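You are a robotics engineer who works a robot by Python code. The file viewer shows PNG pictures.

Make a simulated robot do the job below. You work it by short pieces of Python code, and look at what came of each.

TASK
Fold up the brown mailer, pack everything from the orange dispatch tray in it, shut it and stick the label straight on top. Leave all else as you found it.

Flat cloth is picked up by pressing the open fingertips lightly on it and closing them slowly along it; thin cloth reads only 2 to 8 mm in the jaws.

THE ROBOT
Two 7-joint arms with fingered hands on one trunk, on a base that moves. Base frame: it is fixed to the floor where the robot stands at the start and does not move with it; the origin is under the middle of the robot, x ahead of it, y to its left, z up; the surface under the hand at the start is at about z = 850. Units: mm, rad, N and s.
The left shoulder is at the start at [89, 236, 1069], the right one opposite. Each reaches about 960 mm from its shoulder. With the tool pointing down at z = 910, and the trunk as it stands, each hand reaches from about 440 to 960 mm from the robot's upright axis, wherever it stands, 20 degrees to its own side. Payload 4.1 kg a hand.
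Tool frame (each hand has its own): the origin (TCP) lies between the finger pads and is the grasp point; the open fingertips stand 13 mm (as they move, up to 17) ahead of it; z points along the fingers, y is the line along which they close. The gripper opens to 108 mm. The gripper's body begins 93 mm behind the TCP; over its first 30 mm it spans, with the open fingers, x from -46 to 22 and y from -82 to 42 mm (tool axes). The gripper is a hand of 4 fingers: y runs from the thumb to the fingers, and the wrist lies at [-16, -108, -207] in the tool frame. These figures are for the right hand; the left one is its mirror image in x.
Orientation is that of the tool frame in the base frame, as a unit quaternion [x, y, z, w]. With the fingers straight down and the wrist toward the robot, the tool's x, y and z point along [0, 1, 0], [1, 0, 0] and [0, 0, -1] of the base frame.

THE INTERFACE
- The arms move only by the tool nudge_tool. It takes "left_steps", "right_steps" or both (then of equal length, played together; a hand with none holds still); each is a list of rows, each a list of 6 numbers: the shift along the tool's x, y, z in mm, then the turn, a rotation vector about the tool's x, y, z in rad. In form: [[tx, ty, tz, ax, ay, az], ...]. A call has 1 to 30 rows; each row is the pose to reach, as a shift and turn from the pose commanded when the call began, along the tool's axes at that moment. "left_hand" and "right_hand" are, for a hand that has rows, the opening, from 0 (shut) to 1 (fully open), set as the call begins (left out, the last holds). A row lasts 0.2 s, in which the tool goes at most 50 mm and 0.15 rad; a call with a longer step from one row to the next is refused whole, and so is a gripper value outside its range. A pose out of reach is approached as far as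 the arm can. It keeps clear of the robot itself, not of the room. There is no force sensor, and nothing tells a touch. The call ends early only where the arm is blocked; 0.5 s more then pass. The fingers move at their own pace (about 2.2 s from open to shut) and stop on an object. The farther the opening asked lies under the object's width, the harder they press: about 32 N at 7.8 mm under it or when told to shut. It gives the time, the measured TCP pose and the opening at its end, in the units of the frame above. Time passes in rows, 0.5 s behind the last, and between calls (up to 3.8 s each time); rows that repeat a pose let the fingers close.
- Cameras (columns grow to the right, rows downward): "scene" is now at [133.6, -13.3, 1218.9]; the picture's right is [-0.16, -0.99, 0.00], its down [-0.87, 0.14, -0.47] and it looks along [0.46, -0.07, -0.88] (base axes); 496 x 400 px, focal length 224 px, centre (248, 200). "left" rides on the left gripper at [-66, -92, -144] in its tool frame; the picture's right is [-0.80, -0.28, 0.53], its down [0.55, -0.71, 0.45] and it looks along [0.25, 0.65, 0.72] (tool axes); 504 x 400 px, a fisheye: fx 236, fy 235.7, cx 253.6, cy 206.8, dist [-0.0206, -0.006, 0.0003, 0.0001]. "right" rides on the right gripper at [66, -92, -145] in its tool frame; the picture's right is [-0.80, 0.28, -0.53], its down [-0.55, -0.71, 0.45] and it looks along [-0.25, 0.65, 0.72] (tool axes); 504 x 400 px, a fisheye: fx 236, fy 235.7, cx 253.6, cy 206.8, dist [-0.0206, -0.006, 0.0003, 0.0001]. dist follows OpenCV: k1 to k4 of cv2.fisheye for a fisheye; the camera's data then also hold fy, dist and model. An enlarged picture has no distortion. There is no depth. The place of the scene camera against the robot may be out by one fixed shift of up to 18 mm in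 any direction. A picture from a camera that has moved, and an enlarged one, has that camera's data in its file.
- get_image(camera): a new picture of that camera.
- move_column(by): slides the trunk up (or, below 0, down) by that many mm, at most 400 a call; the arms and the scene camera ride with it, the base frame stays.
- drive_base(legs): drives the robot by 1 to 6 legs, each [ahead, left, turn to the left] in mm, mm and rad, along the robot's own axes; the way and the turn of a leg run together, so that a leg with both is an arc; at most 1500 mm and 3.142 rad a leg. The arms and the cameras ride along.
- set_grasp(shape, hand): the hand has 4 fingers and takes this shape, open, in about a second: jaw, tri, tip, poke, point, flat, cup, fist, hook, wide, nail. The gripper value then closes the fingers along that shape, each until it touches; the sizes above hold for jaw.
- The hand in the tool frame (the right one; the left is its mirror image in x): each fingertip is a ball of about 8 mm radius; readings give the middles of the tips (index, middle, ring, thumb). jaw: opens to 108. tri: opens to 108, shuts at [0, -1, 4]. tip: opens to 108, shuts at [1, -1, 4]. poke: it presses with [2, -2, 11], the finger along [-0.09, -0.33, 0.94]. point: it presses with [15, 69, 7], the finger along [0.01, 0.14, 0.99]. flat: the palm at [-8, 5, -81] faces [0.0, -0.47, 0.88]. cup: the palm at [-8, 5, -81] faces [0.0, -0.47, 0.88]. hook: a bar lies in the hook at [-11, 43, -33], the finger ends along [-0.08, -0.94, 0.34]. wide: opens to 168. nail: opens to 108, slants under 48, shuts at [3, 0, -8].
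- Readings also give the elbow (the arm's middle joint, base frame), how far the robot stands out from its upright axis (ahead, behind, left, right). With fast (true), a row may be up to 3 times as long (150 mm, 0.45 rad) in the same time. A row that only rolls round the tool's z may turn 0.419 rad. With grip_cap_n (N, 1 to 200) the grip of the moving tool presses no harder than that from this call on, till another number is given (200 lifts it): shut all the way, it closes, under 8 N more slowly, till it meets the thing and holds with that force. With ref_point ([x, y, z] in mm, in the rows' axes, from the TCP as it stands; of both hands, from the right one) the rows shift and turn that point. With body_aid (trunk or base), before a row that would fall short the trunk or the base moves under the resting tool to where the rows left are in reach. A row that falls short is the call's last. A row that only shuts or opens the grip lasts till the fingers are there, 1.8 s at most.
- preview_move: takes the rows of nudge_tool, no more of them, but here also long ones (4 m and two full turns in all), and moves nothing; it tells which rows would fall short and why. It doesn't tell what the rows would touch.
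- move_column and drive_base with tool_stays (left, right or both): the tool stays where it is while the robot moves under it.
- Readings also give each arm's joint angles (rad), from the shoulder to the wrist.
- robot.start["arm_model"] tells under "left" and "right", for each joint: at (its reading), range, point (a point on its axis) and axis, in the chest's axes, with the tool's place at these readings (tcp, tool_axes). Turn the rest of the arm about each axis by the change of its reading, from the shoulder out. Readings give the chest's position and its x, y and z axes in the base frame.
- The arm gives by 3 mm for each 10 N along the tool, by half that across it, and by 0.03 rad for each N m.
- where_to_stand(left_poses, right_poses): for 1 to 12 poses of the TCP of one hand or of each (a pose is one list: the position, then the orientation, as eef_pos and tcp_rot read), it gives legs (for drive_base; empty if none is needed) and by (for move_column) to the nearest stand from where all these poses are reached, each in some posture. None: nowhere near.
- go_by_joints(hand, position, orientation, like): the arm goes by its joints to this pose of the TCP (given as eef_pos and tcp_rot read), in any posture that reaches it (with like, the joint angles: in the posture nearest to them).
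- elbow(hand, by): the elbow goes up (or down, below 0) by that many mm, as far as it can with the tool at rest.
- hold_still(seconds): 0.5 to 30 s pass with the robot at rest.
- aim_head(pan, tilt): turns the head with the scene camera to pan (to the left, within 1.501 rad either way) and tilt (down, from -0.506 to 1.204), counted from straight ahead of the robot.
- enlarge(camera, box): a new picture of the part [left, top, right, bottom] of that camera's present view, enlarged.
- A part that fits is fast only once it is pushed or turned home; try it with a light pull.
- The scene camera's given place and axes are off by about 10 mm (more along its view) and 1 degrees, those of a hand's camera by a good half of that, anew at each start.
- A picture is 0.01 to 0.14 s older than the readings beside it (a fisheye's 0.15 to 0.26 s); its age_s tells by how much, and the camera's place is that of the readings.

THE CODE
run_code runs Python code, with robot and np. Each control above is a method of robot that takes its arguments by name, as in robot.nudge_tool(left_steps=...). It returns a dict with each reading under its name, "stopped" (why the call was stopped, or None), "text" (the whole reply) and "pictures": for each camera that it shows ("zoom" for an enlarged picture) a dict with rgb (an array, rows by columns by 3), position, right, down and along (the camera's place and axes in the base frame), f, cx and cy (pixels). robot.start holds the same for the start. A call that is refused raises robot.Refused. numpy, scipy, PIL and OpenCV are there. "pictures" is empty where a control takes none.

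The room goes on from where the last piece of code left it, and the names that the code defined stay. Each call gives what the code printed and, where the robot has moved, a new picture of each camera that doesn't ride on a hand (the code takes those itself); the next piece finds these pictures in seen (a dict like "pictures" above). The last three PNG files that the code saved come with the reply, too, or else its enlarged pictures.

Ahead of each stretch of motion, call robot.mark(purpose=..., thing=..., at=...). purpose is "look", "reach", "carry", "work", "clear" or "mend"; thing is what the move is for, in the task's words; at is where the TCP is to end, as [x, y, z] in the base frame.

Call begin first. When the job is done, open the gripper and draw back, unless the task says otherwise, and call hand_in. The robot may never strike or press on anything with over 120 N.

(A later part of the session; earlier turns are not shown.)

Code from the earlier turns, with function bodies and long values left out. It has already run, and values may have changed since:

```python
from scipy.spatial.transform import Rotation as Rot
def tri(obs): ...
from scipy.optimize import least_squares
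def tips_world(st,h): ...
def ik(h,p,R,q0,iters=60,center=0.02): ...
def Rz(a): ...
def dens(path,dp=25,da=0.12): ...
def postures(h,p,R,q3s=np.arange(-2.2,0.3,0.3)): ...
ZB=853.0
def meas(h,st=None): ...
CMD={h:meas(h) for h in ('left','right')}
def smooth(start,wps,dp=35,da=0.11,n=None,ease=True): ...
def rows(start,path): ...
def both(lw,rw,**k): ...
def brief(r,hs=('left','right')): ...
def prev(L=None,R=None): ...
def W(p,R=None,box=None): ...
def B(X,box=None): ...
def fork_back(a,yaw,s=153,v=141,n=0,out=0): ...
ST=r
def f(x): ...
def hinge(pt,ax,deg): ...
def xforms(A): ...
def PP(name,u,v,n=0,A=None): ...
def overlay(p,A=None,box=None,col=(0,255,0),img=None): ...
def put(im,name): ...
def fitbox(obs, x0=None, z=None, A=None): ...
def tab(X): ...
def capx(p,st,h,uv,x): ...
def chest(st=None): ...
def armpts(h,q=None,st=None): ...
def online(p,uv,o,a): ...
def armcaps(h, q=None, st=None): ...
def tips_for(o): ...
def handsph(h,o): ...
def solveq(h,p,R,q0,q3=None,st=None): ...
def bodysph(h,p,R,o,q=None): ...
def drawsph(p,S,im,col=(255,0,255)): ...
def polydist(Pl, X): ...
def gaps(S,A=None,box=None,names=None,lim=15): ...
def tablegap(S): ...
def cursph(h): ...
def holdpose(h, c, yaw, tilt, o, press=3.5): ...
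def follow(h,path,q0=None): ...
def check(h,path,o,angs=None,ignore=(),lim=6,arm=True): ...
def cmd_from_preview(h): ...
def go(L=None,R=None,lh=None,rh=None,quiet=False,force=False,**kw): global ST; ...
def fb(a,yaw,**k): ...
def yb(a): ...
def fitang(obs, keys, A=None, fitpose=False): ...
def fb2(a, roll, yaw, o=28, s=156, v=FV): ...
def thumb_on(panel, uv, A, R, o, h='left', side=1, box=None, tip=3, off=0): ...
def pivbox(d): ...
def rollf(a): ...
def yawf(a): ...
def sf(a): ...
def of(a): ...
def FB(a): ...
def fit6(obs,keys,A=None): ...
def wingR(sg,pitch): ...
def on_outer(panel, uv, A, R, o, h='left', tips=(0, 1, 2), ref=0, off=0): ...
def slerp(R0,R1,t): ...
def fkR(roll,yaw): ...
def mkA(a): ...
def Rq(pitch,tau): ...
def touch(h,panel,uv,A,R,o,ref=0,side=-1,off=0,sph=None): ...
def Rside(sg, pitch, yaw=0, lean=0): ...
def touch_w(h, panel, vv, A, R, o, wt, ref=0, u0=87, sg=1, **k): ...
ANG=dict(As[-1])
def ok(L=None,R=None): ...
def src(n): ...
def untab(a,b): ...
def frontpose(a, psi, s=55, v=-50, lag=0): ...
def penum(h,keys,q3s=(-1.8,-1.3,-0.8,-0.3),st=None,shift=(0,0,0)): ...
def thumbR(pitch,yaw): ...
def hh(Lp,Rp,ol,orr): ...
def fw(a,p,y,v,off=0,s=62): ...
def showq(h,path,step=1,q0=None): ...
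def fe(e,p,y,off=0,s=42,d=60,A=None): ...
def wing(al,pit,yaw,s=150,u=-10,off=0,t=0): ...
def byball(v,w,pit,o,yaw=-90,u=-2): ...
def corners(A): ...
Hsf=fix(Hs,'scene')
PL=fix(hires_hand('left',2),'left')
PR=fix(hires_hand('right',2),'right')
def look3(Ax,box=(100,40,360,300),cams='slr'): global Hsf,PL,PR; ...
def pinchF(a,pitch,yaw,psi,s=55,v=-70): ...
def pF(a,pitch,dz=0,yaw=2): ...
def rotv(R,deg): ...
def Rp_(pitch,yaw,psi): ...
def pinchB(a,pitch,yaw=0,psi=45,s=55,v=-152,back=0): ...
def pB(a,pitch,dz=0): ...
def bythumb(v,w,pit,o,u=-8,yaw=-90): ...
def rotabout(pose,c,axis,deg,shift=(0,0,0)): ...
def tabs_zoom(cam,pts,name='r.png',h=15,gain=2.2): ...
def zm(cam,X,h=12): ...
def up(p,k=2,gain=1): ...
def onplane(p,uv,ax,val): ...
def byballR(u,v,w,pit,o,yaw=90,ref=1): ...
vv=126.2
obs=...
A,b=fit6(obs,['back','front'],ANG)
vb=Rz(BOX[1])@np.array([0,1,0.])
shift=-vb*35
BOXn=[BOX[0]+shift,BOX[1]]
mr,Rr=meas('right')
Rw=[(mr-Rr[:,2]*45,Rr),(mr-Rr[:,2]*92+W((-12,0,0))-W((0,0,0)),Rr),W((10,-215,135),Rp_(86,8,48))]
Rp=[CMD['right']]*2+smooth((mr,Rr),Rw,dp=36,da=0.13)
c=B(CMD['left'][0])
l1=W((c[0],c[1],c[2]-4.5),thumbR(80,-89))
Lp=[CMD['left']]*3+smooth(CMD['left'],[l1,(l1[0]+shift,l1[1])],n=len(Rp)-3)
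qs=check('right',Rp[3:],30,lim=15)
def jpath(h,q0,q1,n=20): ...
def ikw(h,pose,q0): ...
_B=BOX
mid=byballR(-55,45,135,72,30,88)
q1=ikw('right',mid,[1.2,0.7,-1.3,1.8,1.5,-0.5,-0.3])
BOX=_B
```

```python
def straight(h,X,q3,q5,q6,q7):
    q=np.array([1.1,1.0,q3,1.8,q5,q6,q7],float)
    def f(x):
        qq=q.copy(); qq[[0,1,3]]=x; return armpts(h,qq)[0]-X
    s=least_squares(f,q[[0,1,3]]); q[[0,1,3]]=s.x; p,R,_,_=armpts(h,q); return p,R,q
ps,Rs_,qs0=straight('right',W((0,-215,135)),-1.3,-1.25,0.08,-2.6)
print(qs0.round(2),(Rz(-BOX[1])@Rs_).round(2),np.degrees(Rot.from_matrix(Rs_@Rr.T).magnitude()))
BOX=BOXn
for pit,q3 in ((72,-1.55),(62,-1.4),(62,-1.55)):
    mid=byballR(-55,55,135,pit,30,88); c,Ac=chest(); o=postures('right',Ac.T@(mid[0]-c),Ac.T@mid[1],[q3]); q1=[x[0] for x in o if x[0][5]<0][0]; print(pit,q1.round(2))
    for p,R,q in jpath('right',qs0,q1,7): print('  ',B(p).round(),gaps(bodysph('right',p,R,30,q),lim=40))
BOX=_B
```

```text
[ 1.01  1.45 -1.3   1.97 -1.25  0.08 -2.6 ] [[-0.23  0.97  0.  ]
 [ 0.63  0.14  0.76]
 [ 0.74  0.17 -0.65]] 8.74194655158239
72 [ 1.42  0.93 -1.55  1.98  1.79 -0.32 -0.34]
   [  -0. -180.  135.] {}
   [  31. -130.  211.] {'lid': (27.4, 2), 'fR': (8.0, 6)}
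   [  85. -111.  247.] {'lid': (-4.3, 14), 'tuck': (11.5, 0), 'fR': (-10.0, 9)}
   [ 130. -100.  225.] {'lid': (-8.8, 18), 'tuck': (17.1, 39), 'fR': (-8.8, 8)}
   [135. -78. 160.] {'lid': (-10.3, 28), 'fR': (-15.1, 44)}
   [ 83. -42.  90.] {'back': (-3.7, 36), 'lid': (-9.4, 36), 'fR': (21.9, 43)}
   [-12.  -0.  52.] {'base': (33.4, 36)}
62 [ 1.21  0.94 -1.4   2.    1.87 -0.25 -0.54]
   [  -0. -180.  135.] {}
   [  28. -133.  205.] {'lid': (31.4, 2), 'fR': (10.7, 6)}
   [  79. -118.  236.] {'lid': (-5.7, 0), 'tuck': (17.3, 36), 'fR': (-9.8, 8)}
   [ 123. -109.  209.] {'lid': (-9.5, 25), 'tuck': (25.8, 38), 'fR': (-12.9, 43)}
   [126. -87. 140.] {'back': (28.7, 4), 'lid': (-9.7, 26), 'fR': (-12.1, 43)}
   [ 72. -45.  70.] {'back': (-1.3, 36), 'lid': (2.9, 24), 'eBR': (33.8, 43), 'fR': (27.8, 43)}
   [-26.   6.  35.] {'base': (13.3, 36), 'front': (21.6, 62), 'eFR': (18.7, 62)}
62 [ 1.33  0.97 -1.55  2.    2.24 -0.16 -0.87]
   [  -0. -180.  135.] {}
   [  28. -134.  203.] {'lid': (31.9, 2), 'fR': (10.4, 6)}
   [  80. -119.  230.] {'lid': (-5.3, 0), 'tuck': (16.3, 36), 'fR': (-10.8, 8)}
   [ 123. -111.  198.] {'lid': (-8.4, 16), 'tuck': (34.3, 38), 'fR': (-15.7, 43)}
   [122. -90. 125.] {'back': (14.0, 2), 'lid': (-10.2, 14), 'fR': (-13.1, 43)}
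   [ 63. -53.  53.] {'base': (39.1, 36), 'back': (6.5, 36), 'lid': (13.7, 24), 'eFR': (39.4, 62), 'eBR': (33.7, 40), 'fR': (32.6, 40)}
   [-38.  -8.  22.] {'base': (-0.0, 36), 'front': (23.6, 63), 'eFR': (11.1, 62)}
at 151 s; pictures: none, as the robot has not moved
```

```python
def pv(h,path):
    t=robot.preview_move(**{h+'_steps':rows(CMD[h],path)})['text'].split('\n')[0]; return t[:260]
BOX=BOXn
def TB(X,R,box=None): return W(X,R,box)
ret=[(mr-Rr[:,2]*90,Rr),W((0,-200,135),Rp_(86,8,45))]
res={}
for yaw in (50,65,80):
    A_=[W((-50,-40,135),thumbR(80,35)),byballR(-52,60,125,80,30,yaw),byballR(-52,121,96,80,30,yaw)]
    print(yaw,pv('right',ret+A_))
    qs=follow('right',dens([CMD['right']]+ret+A_,40,0.13)); print('  ',qs[-1][0].round(2),max(e for q,e in qs))
A_=[W((-50,-40,135),thumbR(80,35)),byballR(-52,60,125,80,30,65),byballR(-52,121,96,80,30,65),byballR(-52,60,125,80,30,65),W((-30,-100,135),thumbR(80,30))]
Bk=[W((10,-215,130),Rp_(88,8,45)),W((80,-215,100),Rp_(90,0,48)),W((60,-185,50),Rp_(90,0,48)),W((-15,-135,50),Rp_(90,0,48)),W((20,-70,50),Rp_(90,0,48))]
Fr=[W((-40,-130,130),Rp_(85,10,45)),W((-125,-200,100),Rp_(75,20,45)),W((-110,-185,50),Rp_(75,20,45)),W((-20,-135,50),Rp_(80,20,45)),W((-50,-65,50),Rp_(90,10,45)),W((-40,-200,60),Rp_(80,20,50))]
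print(pv('right',ret+A_+Bk+Fr))
c3=untab(85,-150); c3[2]=ZB; BOX3=[c3,-19.5]
Dw=[W((-150,-290,0),thumbR(22,62),BOX3),W((-50,-290,-78),thumbR(18,62),BOX3),W((-33,-269,56),thumbR(30,73),BOX3),W((-16,-170,124),thumbR(42,84),BOX3),W((8,-108,80),thumbR(57,90),BOX3),W((8,-124,38),thumbR(95,90),BOX3),W((8,-124,38),thumbR(74,90),BOX3)]
print(pv('right',ret+A_+Bk+Fr+Dw))
qs=showq('right',dens([CMD['right']]+ret+A_+Bk+Fr+Dw,45,0.14),4)
BOX=_B
```

```text
50 every row is in reach
   [ 1.42  0.58 -1.2   1.9  -2.25  1.08 -2.2 ] 0.018289206348784094
65 every row is in reach
   [ 1.79  0.66 -1.69  1.81 -1.95  0.47 -2.32] 0.029971244584976638
80 right hand would fall short: row 4, 5 (row 4: joint 7 at its end (1 is at the shoulder); short by 15.0 mm and 0.14 rad; another posture of the arm reaches the last pose; with body_aid the robot looks for a place from which the rows are in reach)
   [ 1.43  0.68 -1.34  1.69 -1.57  0.65 -2.97] 41.3252866984796
every row is in reach
every row is in reach
0 [ 0.91  1.05 -1.13  1.57 -1.4   0.27 -2.49] 0.0 [  67. -420. 1071.]
4 [ 0.59  1.18 -0.55  1.81 -1.56  0.66 -2.45] 0.0 [ -20. -468. 1056.]
8 [ 0.86  1.17 -0.7   2.06 -1.95  0.89 -2.2 ] 0.0 [  35. -451. 1103.]
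12 [ 1.25  0.9  -0.96  2.14 -2.21  1.28 -2.17] 0.0 [ 148. -353. 1147.]
16 [ 1.8   0.84 -1.71  1.92 -1.82  0.44 -2.48] 0.0 [ 168. -279. 1306.]
20 [ 1.95  0.8  -1.88  1.92 -1.84  0.31 -2.36] 0.0 [ 161. -253. 1349.]
24 [ 1.73  1.08 -1.6   2.13 -2.15  0.81 -1.94] 0.0 [ 121. -358. 1300.]
28 [ 1.57  1.34 -1.58  2.07 -1.98  0.55 -1.94] 0.0 [  47. -435. 1272.]
32 [ 0.85  1.44 -1.02  1.88 -1.28  0.39 -2.55] 0.0 [ -31. -490. 1162.]
36 [ 0.89  1.25 -1.13  1.73 -1.64  0.3  -2.16] 0.0 [  20. -462. 1116.]
40 [ 0.8   1.11 -0.91  1.98 -2.25  0.61 -1.58] 0.0 [  37. -441. 1067.]
44 [ 0.91  1.33 -0.95  2.09 -1.91  0.5  -1.88] 0.0 [   5. -473. 1146.]
48 [ 0.03  1.03 -0.18  2.12 -1.57  0.67 -2.89] 0.0 [-154. -458.  957.]
52 [ 0.48  1.02 -0.6   1.84 -1.57  0.57 -2.77] 0.0 [ -25. -442.  990.]
56 [ 0.55  1.15 -0.74  1.95 -1.69  0.48 -2.42] 0.0 [ -24. -463. 1036.]
60 [-0.04  0.64  0.06  1.98 -1.57  0.91 -2.97] 44.0 [-175. -364.  853.]
64 [-0.16 -0.13  0.68  2.06 -1.57  1.51 -2.97] 162.7 [-218. -101.  777.]
68 [ 0.23 -0.32  1.37  1.69 -1.5   1.98 -2.97] 264.8 [-95. -39. 796.]
72 [ 0.19 -0.19  1.07  1.68 -1.57  1.87 -2.97] 231.6 [-96. -87. 787.]
76 [ 0.18  0.11  0.52  1.97 -1.57  1.57 -2.97] 161.2 [ -86. -191.  791.]
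80 [ 0.39  0.57 -0.12  1.84 -1.57  1.2  -2.97] 136.6 [ -14. -329.  873.]
84 [ 0.9   1.03 -0.88  1.88 -1.57  1.   -2.97] 79.4 [  71. -416. 1071.]
88 [ 0.56  0.89 -0.5   1.86 -1.57  1.03 -2.97] 111.9 [  14. -407.  969.]
at 151 s; pictures: scene
```

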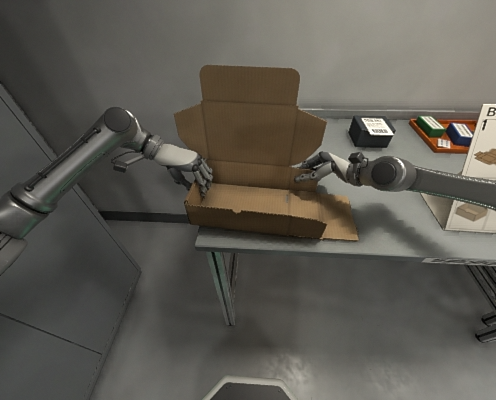

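```python
BOX=_B
cL=B(CMD['left'][0]); pinchW=W((cL[0],cL[1],0)); dyaw=-12.5
def boxat(f):
    Q=Rz(dyaw*f); c=pinchW+Q@(BOX[0]-pinchW)+shift*f; c[2]=ZB; return [c,BOX[1]+dyaw*f]
BOXn=boxat(1); print(BOXn,tab(BOXn[0]))
def inbox(b,fn,*a,**k):
    global BOX
    o=BOX; BOX=b
    try: return fn(*a,**k)
    finally: BOX=o
Rw=[(mr-Rr[:,2]*45,Rr),(mr-Rr[:,2]*92+W((-14,0,0))-W((0,0,0)),Rr),W((-20,-205,135),Rp_(86,8,42)),W((-75,-70,138),thumbR(84,38)),inbox(BOXn,byballR,-54,55,128,86,50,74),inbox(BOXn,byballR,-54,119,112,88,50,82)]
Rp=[CMD['right']]*2+smooth((mr,Rr),Rw,dp=38,da=0.13); n=len(Rp)
fs=np.clip((np.arange(n)-8)/7,0,1); fs=fs*fs*(3-2*fs); gs=np.clip((np.arange(n)-2)/4,0,1)
Lp=[W((cL[0],cL[1],cL[2]-5*g),thumbR(74+8*g,-89),boxat(f)) for f,g in zip(fs,gs)]
print(n,ok(Lp,Rp))
qs=follow('right',Rp)
for i in range(3,n): 
    g=gaps(bodysph('right',*Rp[i],50,qs[i][0]),box=boxat(fs[i]),lim=22)
    if g: print(i,g)
print(qs[-1][0].round(2)); hh(Lp,Rp,8,50)
```

```text
[array([322.493, 100.392, 853.   ]), np.float64(-19.516280581309402)] [ 106.4 -141. ]
21 OK
3 {'eBR': (16.8, 12)}
20 {'sL': (20.2, 0), 'pL': (19.4, 0), 'tL': (19.5, 0)}
[ 1.77  0.64 -1.63  1.71 -1.56  0.6  -2.77]
hand-hand [230. 230. 244. 268. 292. 287. 279. 272. 255. 237. 216. 193. 168. 142. 112.  86.  72.  57.  34.  13.   9.]
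at 151 s; pictures: scene
```

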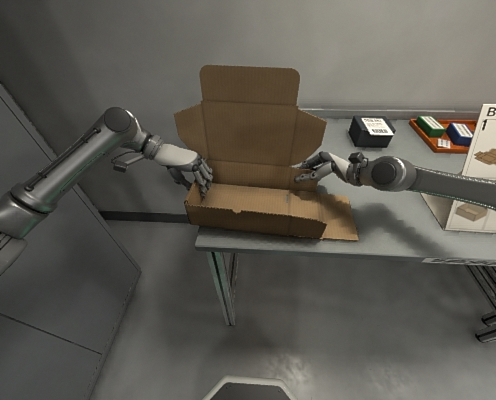

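```python
ql=follow('left',Lp)[-1][0]
for u,pit,yaw in ((-54,88,82),(-60,88,82),(-60,80,80),(-60,88,76)):
    for w in (112,90):
        k=inbox(BOXn,byballR,u,120,w,pit,50,yaw); qr=follow('right',Rp+[k])[-1][0]
        S1=bodysph('left',*Lp[-1],8,ql); S2=bodysph('right',*k,50,qr); D=np.linalg.norm(S1[:,None,:3]-S2[None,:,:3],axis=2)-S1[:,None,3]-S2[None,:,3]
        print(u,pit,yaw,w,D.min().round(1),np.unravel_index(D.argmin(),D.shape),pv('right',Rp[::2]+[k])[:60])
```

```text
-54 88 82 112 9.1 (np.int64(48), np.int64(28)) every row is in reach
-54 88 82 90 7.0 (np.int64(48), np.int64(30)) every row is in reach
-60 88 82 112 15.0 (np.int64(48), np.int64(28)) every row is in reach
-60 88 82 90 13.0 (np.int64(48), np.int64(30)) every row is in reach
-60 80 80 112 15.9 (np.int64(48), np.int64(26)) every row is in reach
-60 80 80 90 14.4 (np.int64(48), np.int64(30)) every row is in reach
-60 88 76 112 14.5 (np.int64(48), np.int64(28)) every row is in reach
-60 88 76 90 12.1 (np.int64(48), np.int64(30)) every row is in reach
at 151 s; pictures: scene
```

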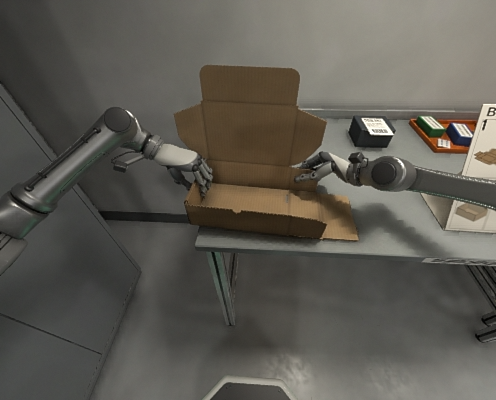

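```python
Rw[-2]=inbox(BOXn,byballR,-64,55,128,84,50,73); Rw[-1]=inbox(BOXn,byballR,-60,119,110,84,50,81)
Rp=[CMD['right']]*2+smooth((mr,Rr),Rw,n=n-2)
robot.mark(purpose='reach',thing='top of the left double wall of the brown mailer',at=[float(x) for x in Rp[-1][0]])
go(Lp,Rp,rh=50/108)
BOX=BOXn
look3(ANG)
print([B(t).round(1) for t in tips_world(ST,'left')],[B(t).round(1) for t in tips_world(ST,'right')])
```

```text
t 156.8 chest z 1159.0
left tcp [369.7 217.  887.4] dev [ 0.4 -0.3  0.9] rot dev [-0.004  0.005  0.005] open 5.4 q [ 0.89  0.76 -0.62  1.66  1.81 -1.46 -0.95] elb [ 148.  535. 1019.]
right tcp [282.1 210.2 965.2] dev [0.9 1.8 1.5] rot dev [ 0.004 -0.003 -0.   ] open 50.1 q [ 1.62  0.66 -1.45  1.79 -1.8   0.7  -2.64] elb [ 202. -233. 1234.]
[array([ -1.7, 115.5,  31.7]), array([ 16.8, 115.9,  32.6]), array([ 32.8, 119.1,  36.4]), array([  4.7, 134.9,  30.9])] [array([-78.9, 124.3, 111.5]), array([-59. , 121.7, 110.8]), array([-41.8, 118.4, 116.1]), array([-77. ,  56.8, 105.3])]
at 157 s; pictures: scene, s.png, l.png, r.png
```

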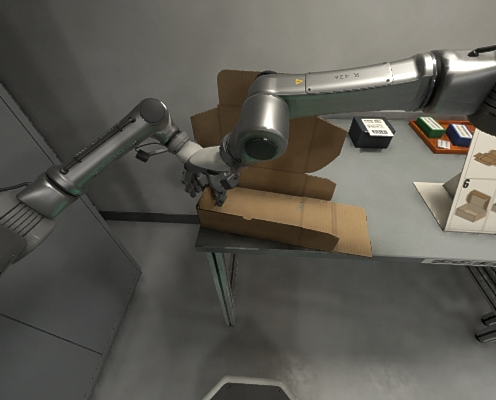

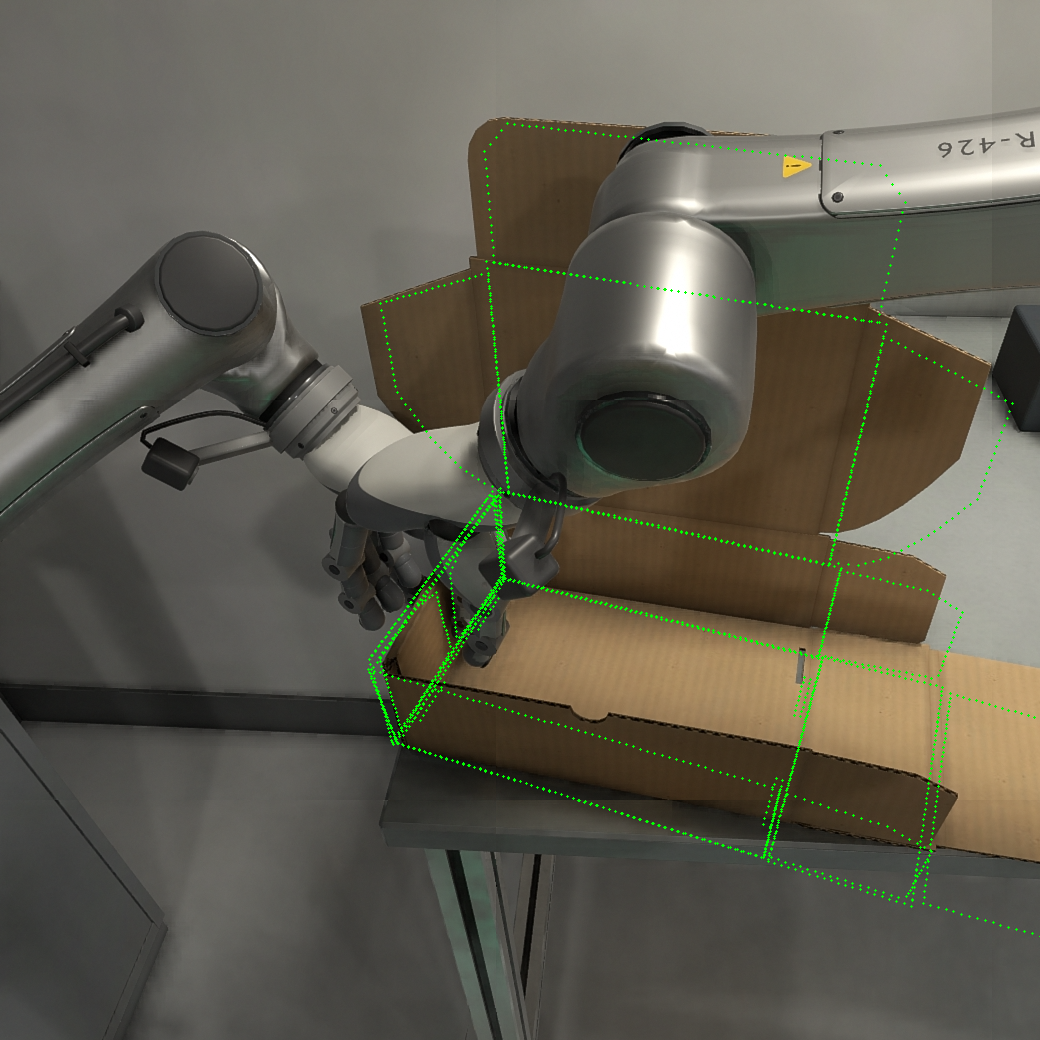

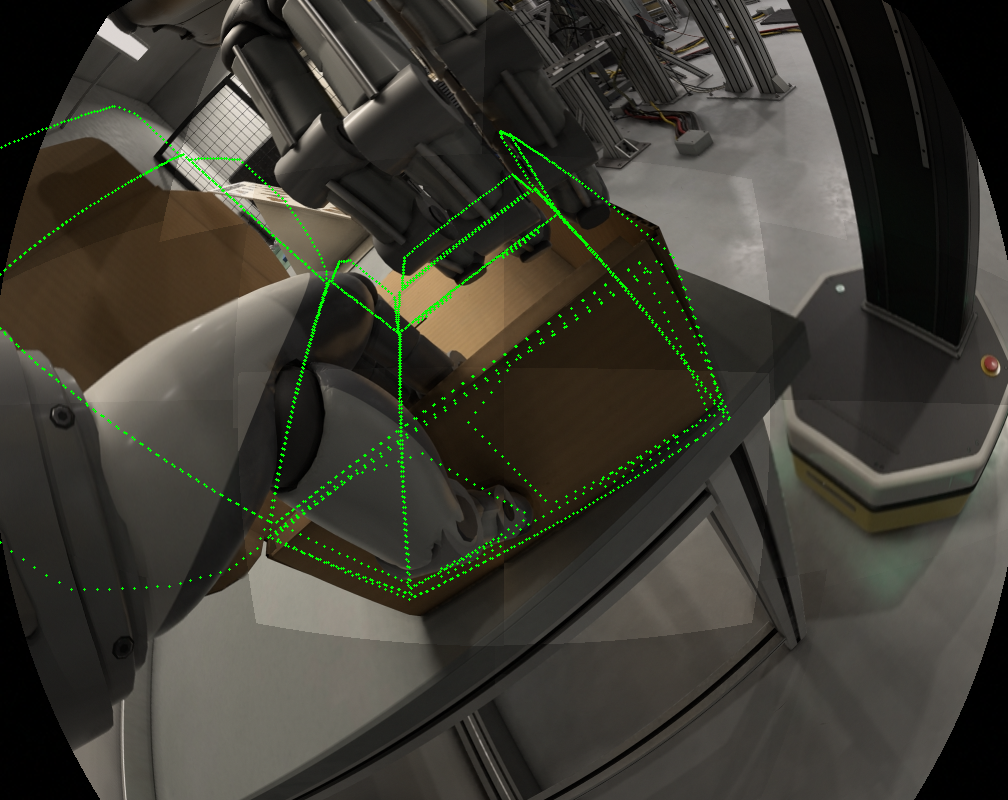

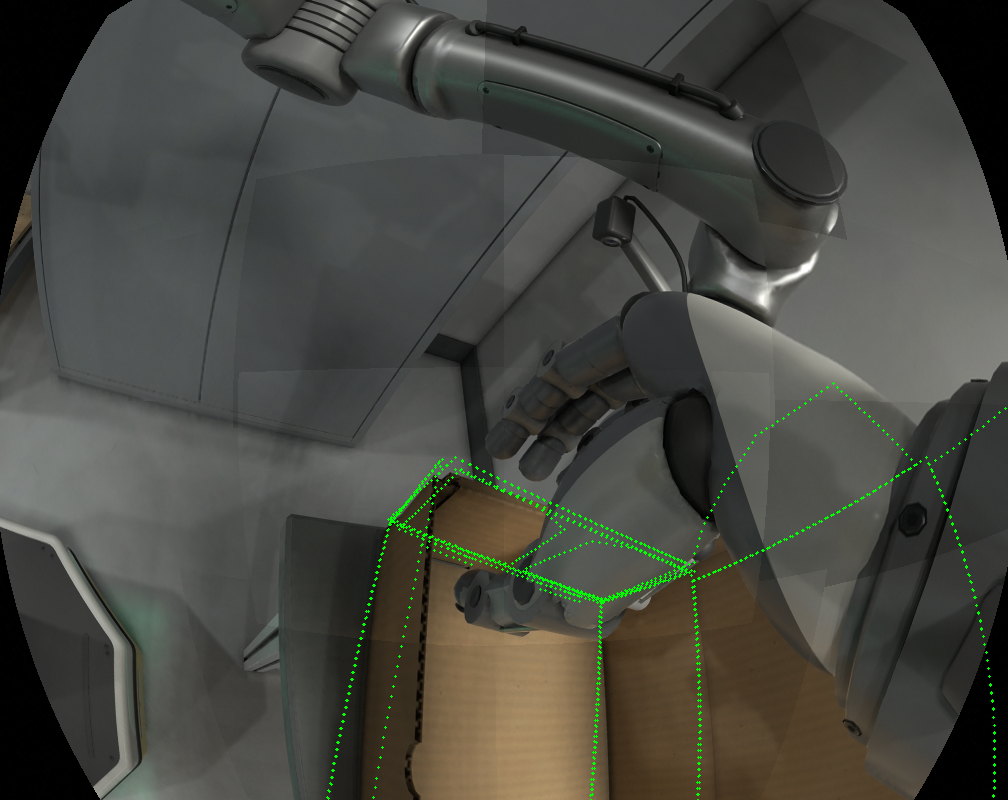

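```python
obs=[(Hsf,'lid',(339,117),(470,256)),(Hsf,'fR',(306.5,-190.5),(991,366)),(Hsf,'fL',(306.5,190.5),(361,305)),(Hsf,'base',(64,-121.7),(803,649)),(Hsf,'base',(28,-121.7),(799,684)),(Hsf,'front',(-169,15),(571,707)),(Hsf,'eFR',(-151.5,-207.5),(957,796)),(Hsf,'eBR',(151.5,-207.5),(946,576)),(Hsf,'base',(-87,125),(401,741)),(Hsf,'front',(-169,125),(385,672)),
(PL,'base',(87,128),(422,617)),(PL,'base',(-87,128),(722,400)),(PL,'front',(-169,125),(658,227)),(PR,'pL',(-84,218),(456,474)),(PR,'front',(-169,15),(419,742))]
BOX=[BOX[0]+[14,0,0],-12]
A,b=fit6(obs,['back','front','sL','eBR'],ANG); BOX=b; ANG.update({k:float(A[k]) for k in ('back','front','eBR')}); print(tab(BOX[0]))
print([B(t).round(1) for t in tips_world(ST,'left')],[B(t).round(1) for t in tips_world(ST,'right')])
Za=up(zm('scene',W((-86,123,82)),6),2,1.8); Zb=up(zm('right',W((-84,123,84)),14),2,2.6); Zc=up(zm('left',W((-84,123,84)),16),2,2.6)
put(Za['rgb'],'s.png'); put(Zb['rgb'],'r.png'); put(Zc['rgb'],'l.png')
```

```text
{'back': 84.8, 'front': 85.3, 'sL': 85.2, 'eBR': 0.4} xy [335.1  97.1] yaw -11.9 dz,pitch,roll [0.6 0.4 0.6] res [  1.   1.  -1.  -0.  -1.  -0.  -3.  -0.  -2.   1.  -6.   0.   1.  -0.  -1.   0.   8.   9.   0.   3.  -4.  -1.  -2.  -6.  -3.   1.   1.   0.  -1. -10.]
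[ 119.1 -143.8]
[array([  0.6, 115.4,  31.7]), array([ 19. , 113.3,  32.6]), array([ 35.3, 114.4,  36.4]), array([  9.6, 133.7,  30.9])] [array([-74.7, 134.3, 111.5]), array([-55.3, 129.1, 110.8]), array([-38.7, 123.5, 116.1]), array([-81.7,  67.2, 105.3])]
at 157 s; pictures: s.png, r.png, l.png
```

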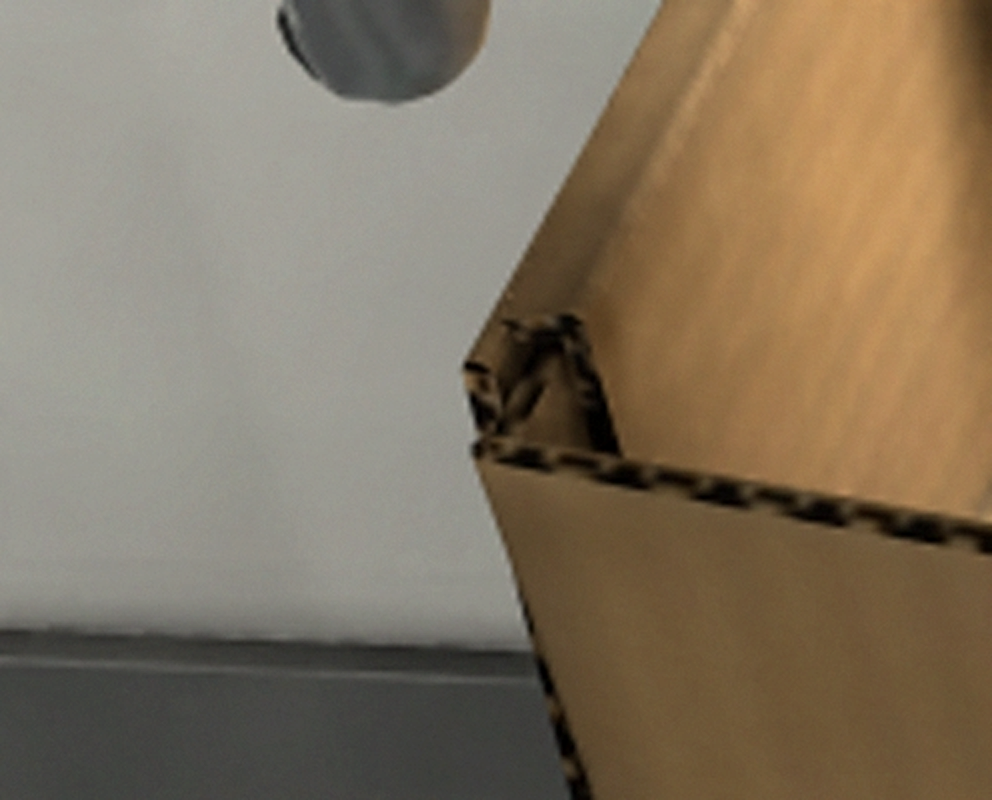

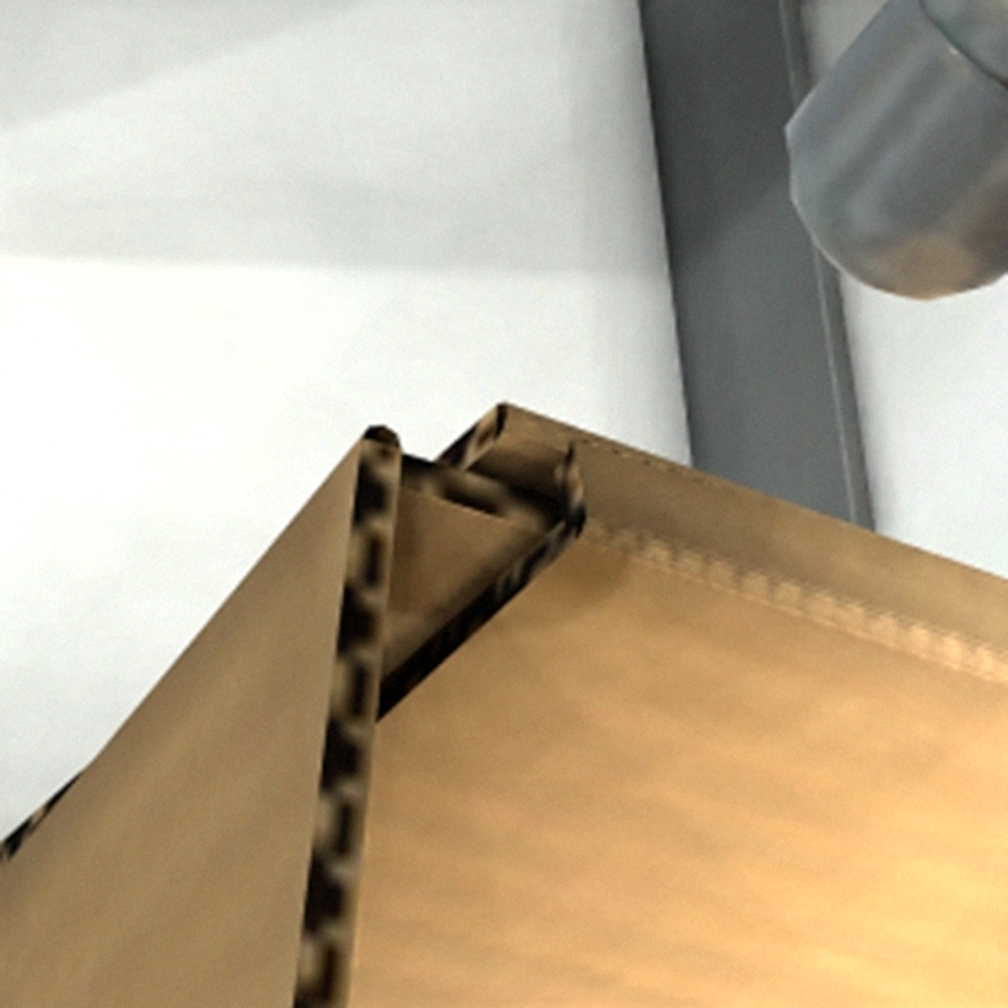

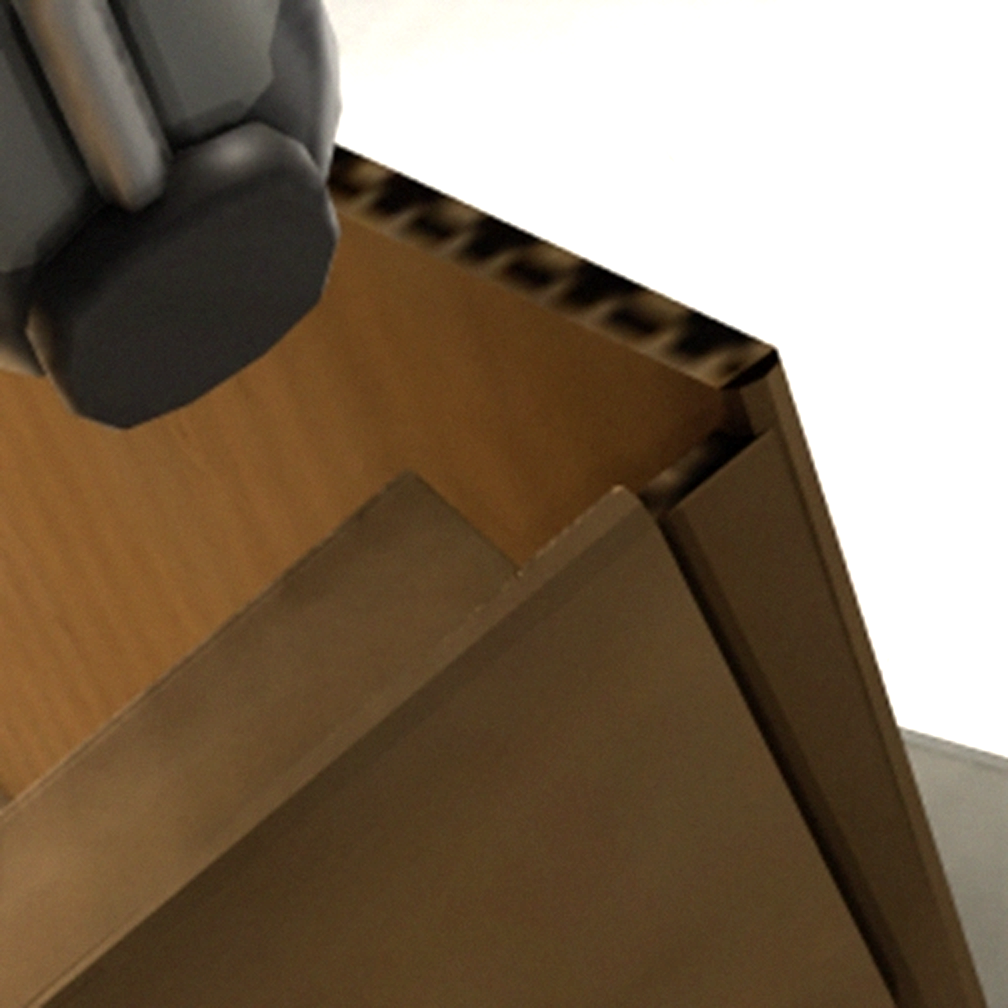

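```python
Xo,e=tri([(Zb,(571,447)),(Zc,(519,573)),(Za,(503,322))]); print(B(Xo).round(2),np.round(e,2))
Xi,e=tri([(Zb,(583,528)),(Zc,(413,472)),(Za,(578,316))]); print(B(Xi).round(2),np.round(e,2))
T=np.array([B(t) for t in tips_world(ST,'right')]); vi=B(Xi)[1]
dv=(vi+1.0)-T[:2,1].mean(); dw=(B(Xi)[2]+7.5)-T[:2,2].mean(); print(dv,dw)
pr,Rr=CMD['right']; vb=Rz(BOX[1])@np.array([0,1,0.]); ub=Rz(BOX[1])@np.array([1,0,0.])
Rp=[(pr+vb*dv*0.8+[0,0,dw*0.4],Rr),(pr+vb*dv+[0,0,dw+1],Rr),(pr+vb*dv+[0,0,dw-5],Rr),(pr+vb*dv+[0,0,dw-10],Rr),(pr+vb*dv+[0,0,dw-15],Rr)]
robot.mark(purpose='work',thing='top of the left double wall (press the tabs home)',at=[float(x) for x in Rp[-1][0]])
r=go(None,Rp)
print([B(t).round(1) for t in tips_world(ST,'left')],[B(t).round(1) for t in tips_world(ST,'right')])
Za=up(zm('scene',W((-86,123,82)),6),2,1.8); Zb=up(zm('right',W((-46,121,0)),14),2,2.6); Zc=up(zm('left',W((-84,123,84)),16),2,2.6)
put(Za['rgb'],'s.png'); put(Zb['rgb'],'r.png'); put(Zc['rgb'],'l.png')
```

```text
[-81.93 127.41  85.08] [0.25 0.52 0.46]
[-82.06 121.09  87.28] [0.21 0.67 0.56]
-9.600522759409785 -16.3725105263631
t 158.3 chest z 1159.0
left tcp [368.7 217.8 886.8] dev [-0.6  0.5  0.3] rot dev [-0.004  0.003  0.005] open 5.4 q [ 0.89  0.75 -0.62  1.66  1.81 -1.46 -0.96] elb [ 148.  535. 1019.]
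right tcp [279.3 201.2 942.8] dev [ 0.1  2.2 10.5] rot dev [ 0.026 -0.015 -0.001] open 50.9 q [ 1.57  0.68 -1.46  1.82 -1.88  0.66 -2.6 ] elb [ 202. -246. 1218.]
[array([ -0.5, 116. ,  31.1]), array([ 17.9, 113.9,  32. ]), array([ 34.2, 114.9,  35.8]), array([  8.5, 134.3,  30.3])] [array([-74.1, 126.7,  91.2]), array([-57.5, 117. ,  91. ]), array([-39.6, 114. ,  94.5]), array([-82.6,  58. ,  82.1])]
at 158 s; pictures: scene, s.png, r.png, l.png
```

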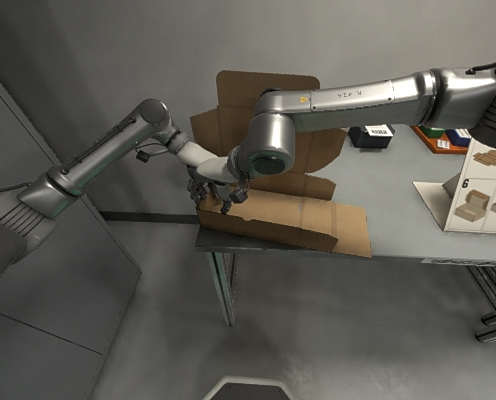

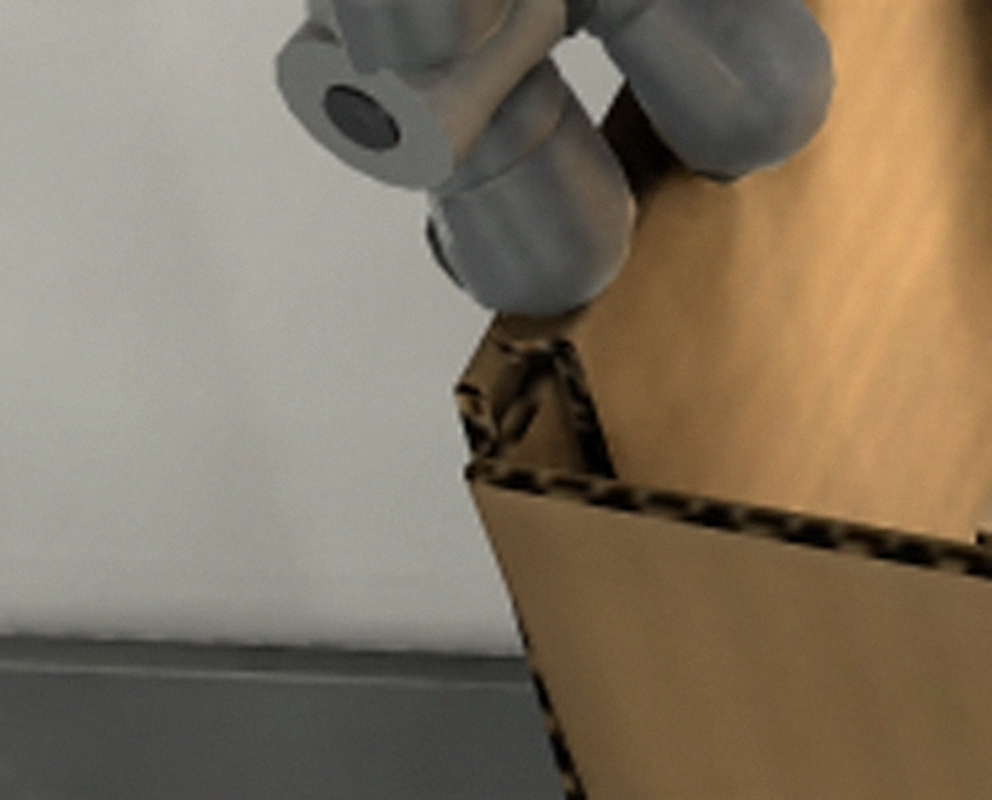

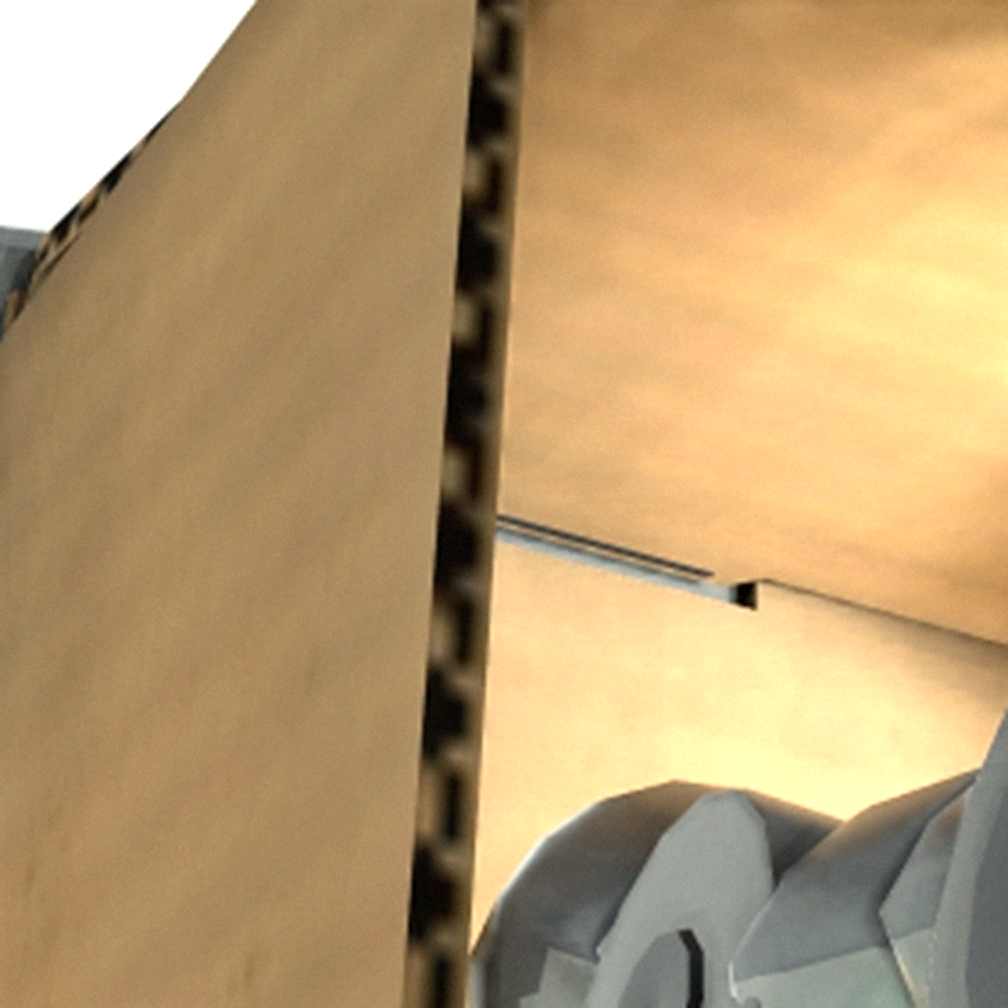

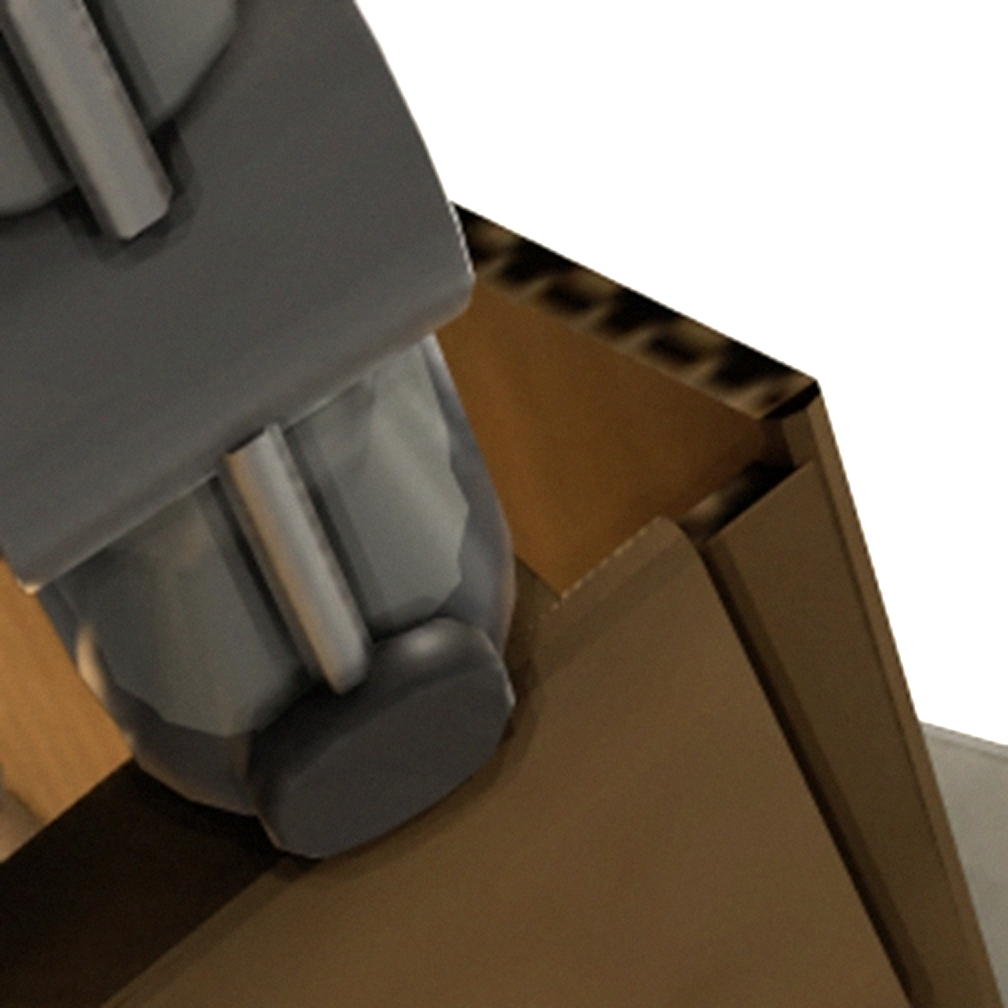

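```python
pr,Rr=CMD['right']; print(B(pr),B(meas('right')[0]))
Rp=[(pr+[0,0,9]-vb*1,Rr),(pr+[0,0,13]-vb*3.5,Rr),(pr+[0,0,6]-vb*3.5,Rr),(pr+[0,0,0]-vb*3.5,Rr),(pr+[0,0,-4]-vb*3.5,Rr)]
pl,Rl=CMD['left']; cpin=tips_world(ST,'left').mean(0)*0+(tips_world(ST,'left')[3]+tips_world(ST,'left')[:2].mean(0))/2
Lp=[(pl,Rl),(pl,Rl)]+[rotabout((pl,Rl),cpin,ub,a,(0,0,-z)) for a,z in ((3,0.5),(7,1.2),(10,2))]
hh(Lp,Rp,8,50)
r=go(Lp,Rp)
print([B(t).round(1) for t in tips_world(ST,'left')],[B(t).round(1) for t in tips_world(ST,'right')])
Za=up(zm('scene',W((-86,123,82)),6),2,1.8); Zb=up(zm('right',W((-46,121,0)),14),2,2.6)
put(Za['rgb'],'s.png'); put(Zb['rgb'],'r.png')
```

```text
[-75.681  88.218  79.283] [-76.021  90.397  89.8  ]
hand-hand [12. 12. 13. 14. 14.]
t 159.8 chest z 1157.8
left tcp [368.8 216.3 885.5] dev [-0.4 -0.6  1. ] rot dev [-0.004  0.004  0.009] open 5.7 q [ 0.95  0.75 -0.7   1.7   1.7  -1.5  -0.85] elb [ 160.  530. 1034.]
right tcp [278.8 199.5 942.9] dev [ 0.3  3.9 14.6] rot dev [ 0.043 -0.022  0.003] open 51.7 q [ 1.58  0.69 -1.47  1.83 -1.89  0.64 -2.59] elb [ 197. -250. 1220.]
[array([ -0.1, 115. ,  28.1]), array([ 16.3, 114.5,  28.9]), array([ 34.4, 114.3,  33.6]), array([  7.9, 134.2,  30.9])] [array([-74.4, 123.8,  91.4]), array([-58.6, 118.9,  90.8]), array([-39.9, 112.3,  95.1]), array([-82.6,  56.3,  81.6])]
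at 160 s; pictures: scene, s.png, r.png
```

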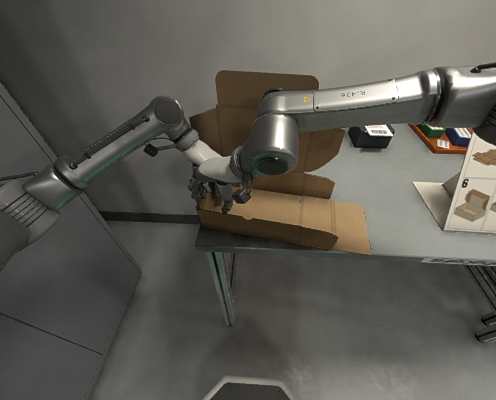

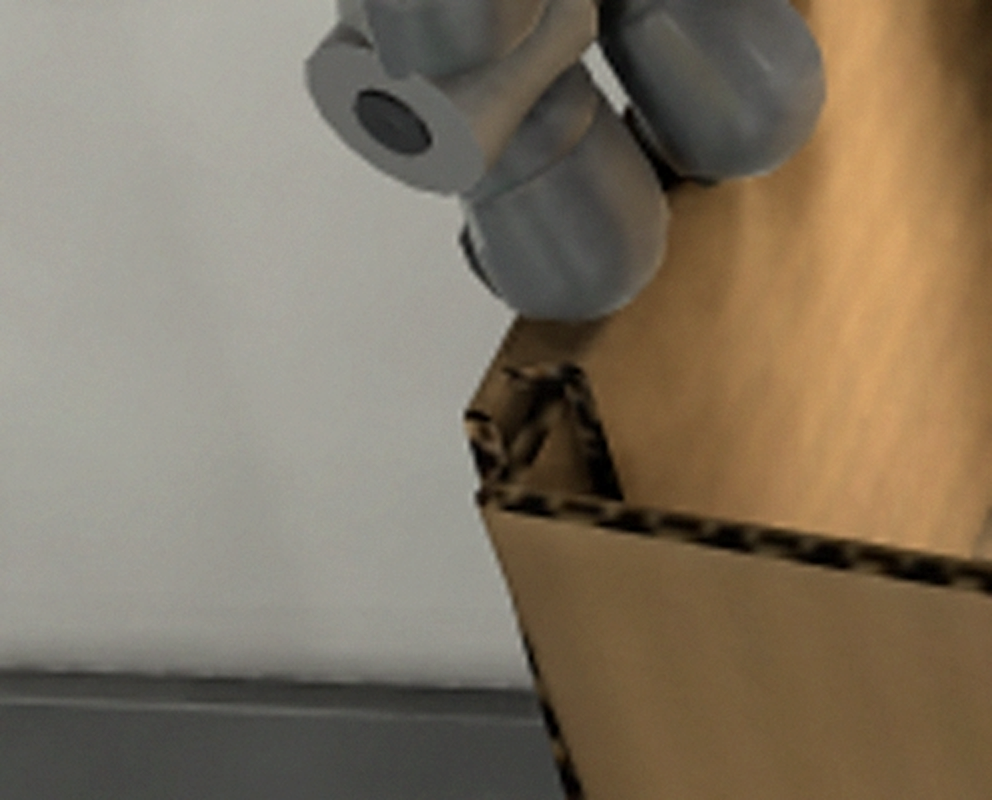

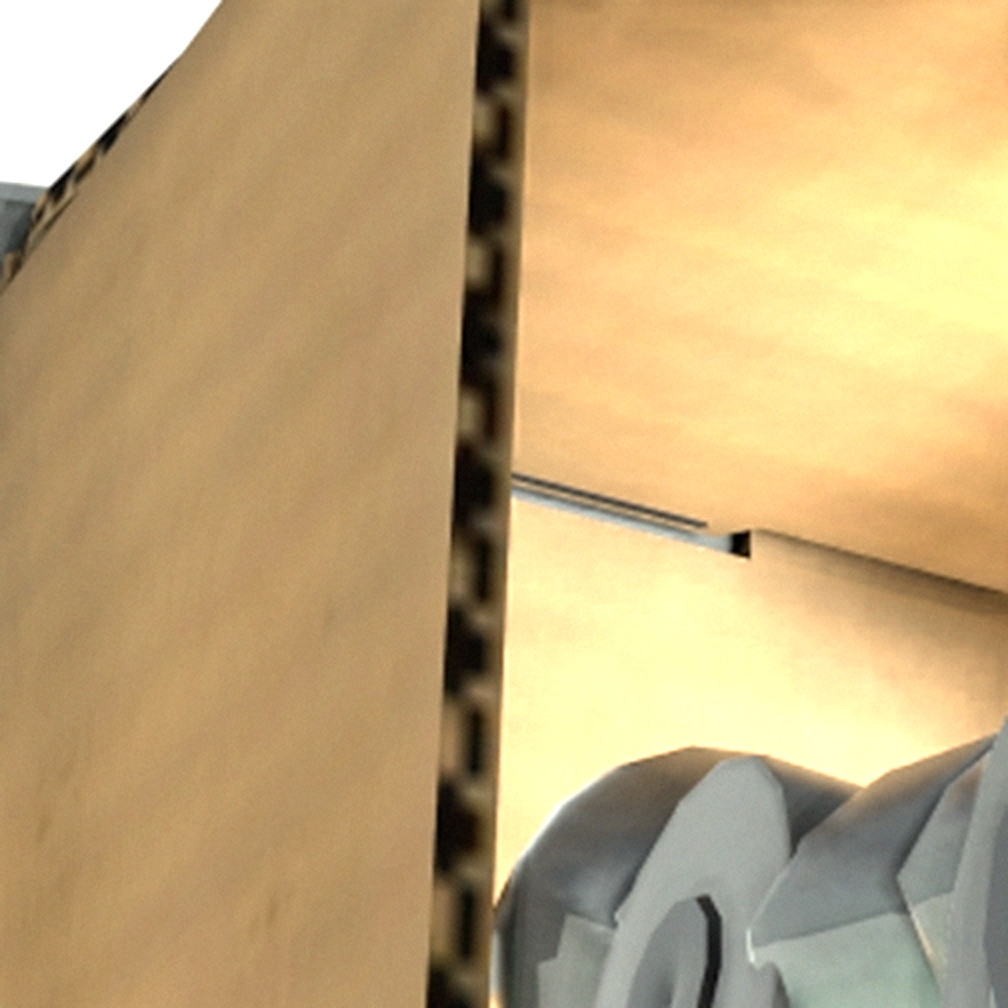

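```python
r=go([CMD['left']]*3,None,lh=0,grip_cap_n=7)
print([B(t).round(1) for t in tips_world(ST,'left')],[B(t).round(1) for t in tips_world(ST,'right')])
Za=up(zm('scene',W((-86,123,82)),6),2,1.8); Zb=up(zm('right',W((-46,121,0)),14),2,2.6)
put(Za['rgb'],'s.png'); put(Zb['rgb'],'r.png')
```

```text
t 160.9 chest z 1157.6
left tcp [368.5 216.1 885.8] dev [-0.7 -0.8  1.3] rot dev [-0.004  0.004  0.009] open 7.1 q [ 0.95  0.75 -0.7   1.7   1.7  -1.5  -0.85] elb [ 160.  530. 1034.]
right tcp [279.5 198.5 944.4] dev [ 1.   2.9 16.1] rot dev [ 0.045 -0.02   0.002] open 48.6 q [ 1.58  0.69 -1.47  1.83 -1.89  0.64 -2.59] elb [ 201. -250. 1217.]
[array([ -1.6, 114.2,  29. ]), array([ 16.6, 113.3,  28.1]), array([ 34.1, 113.2,  32.1]), array([  9.5, 135.9,  29.5])] [array([-74.9, 122.4,  91.1]), array([-55.3, 117.2,  91.5]), array([-38.9, 111.4,  96.6]), array([-81.8,  55.5,  83.1])]
at 161 s; pictures: scene, s.png, r.png
```

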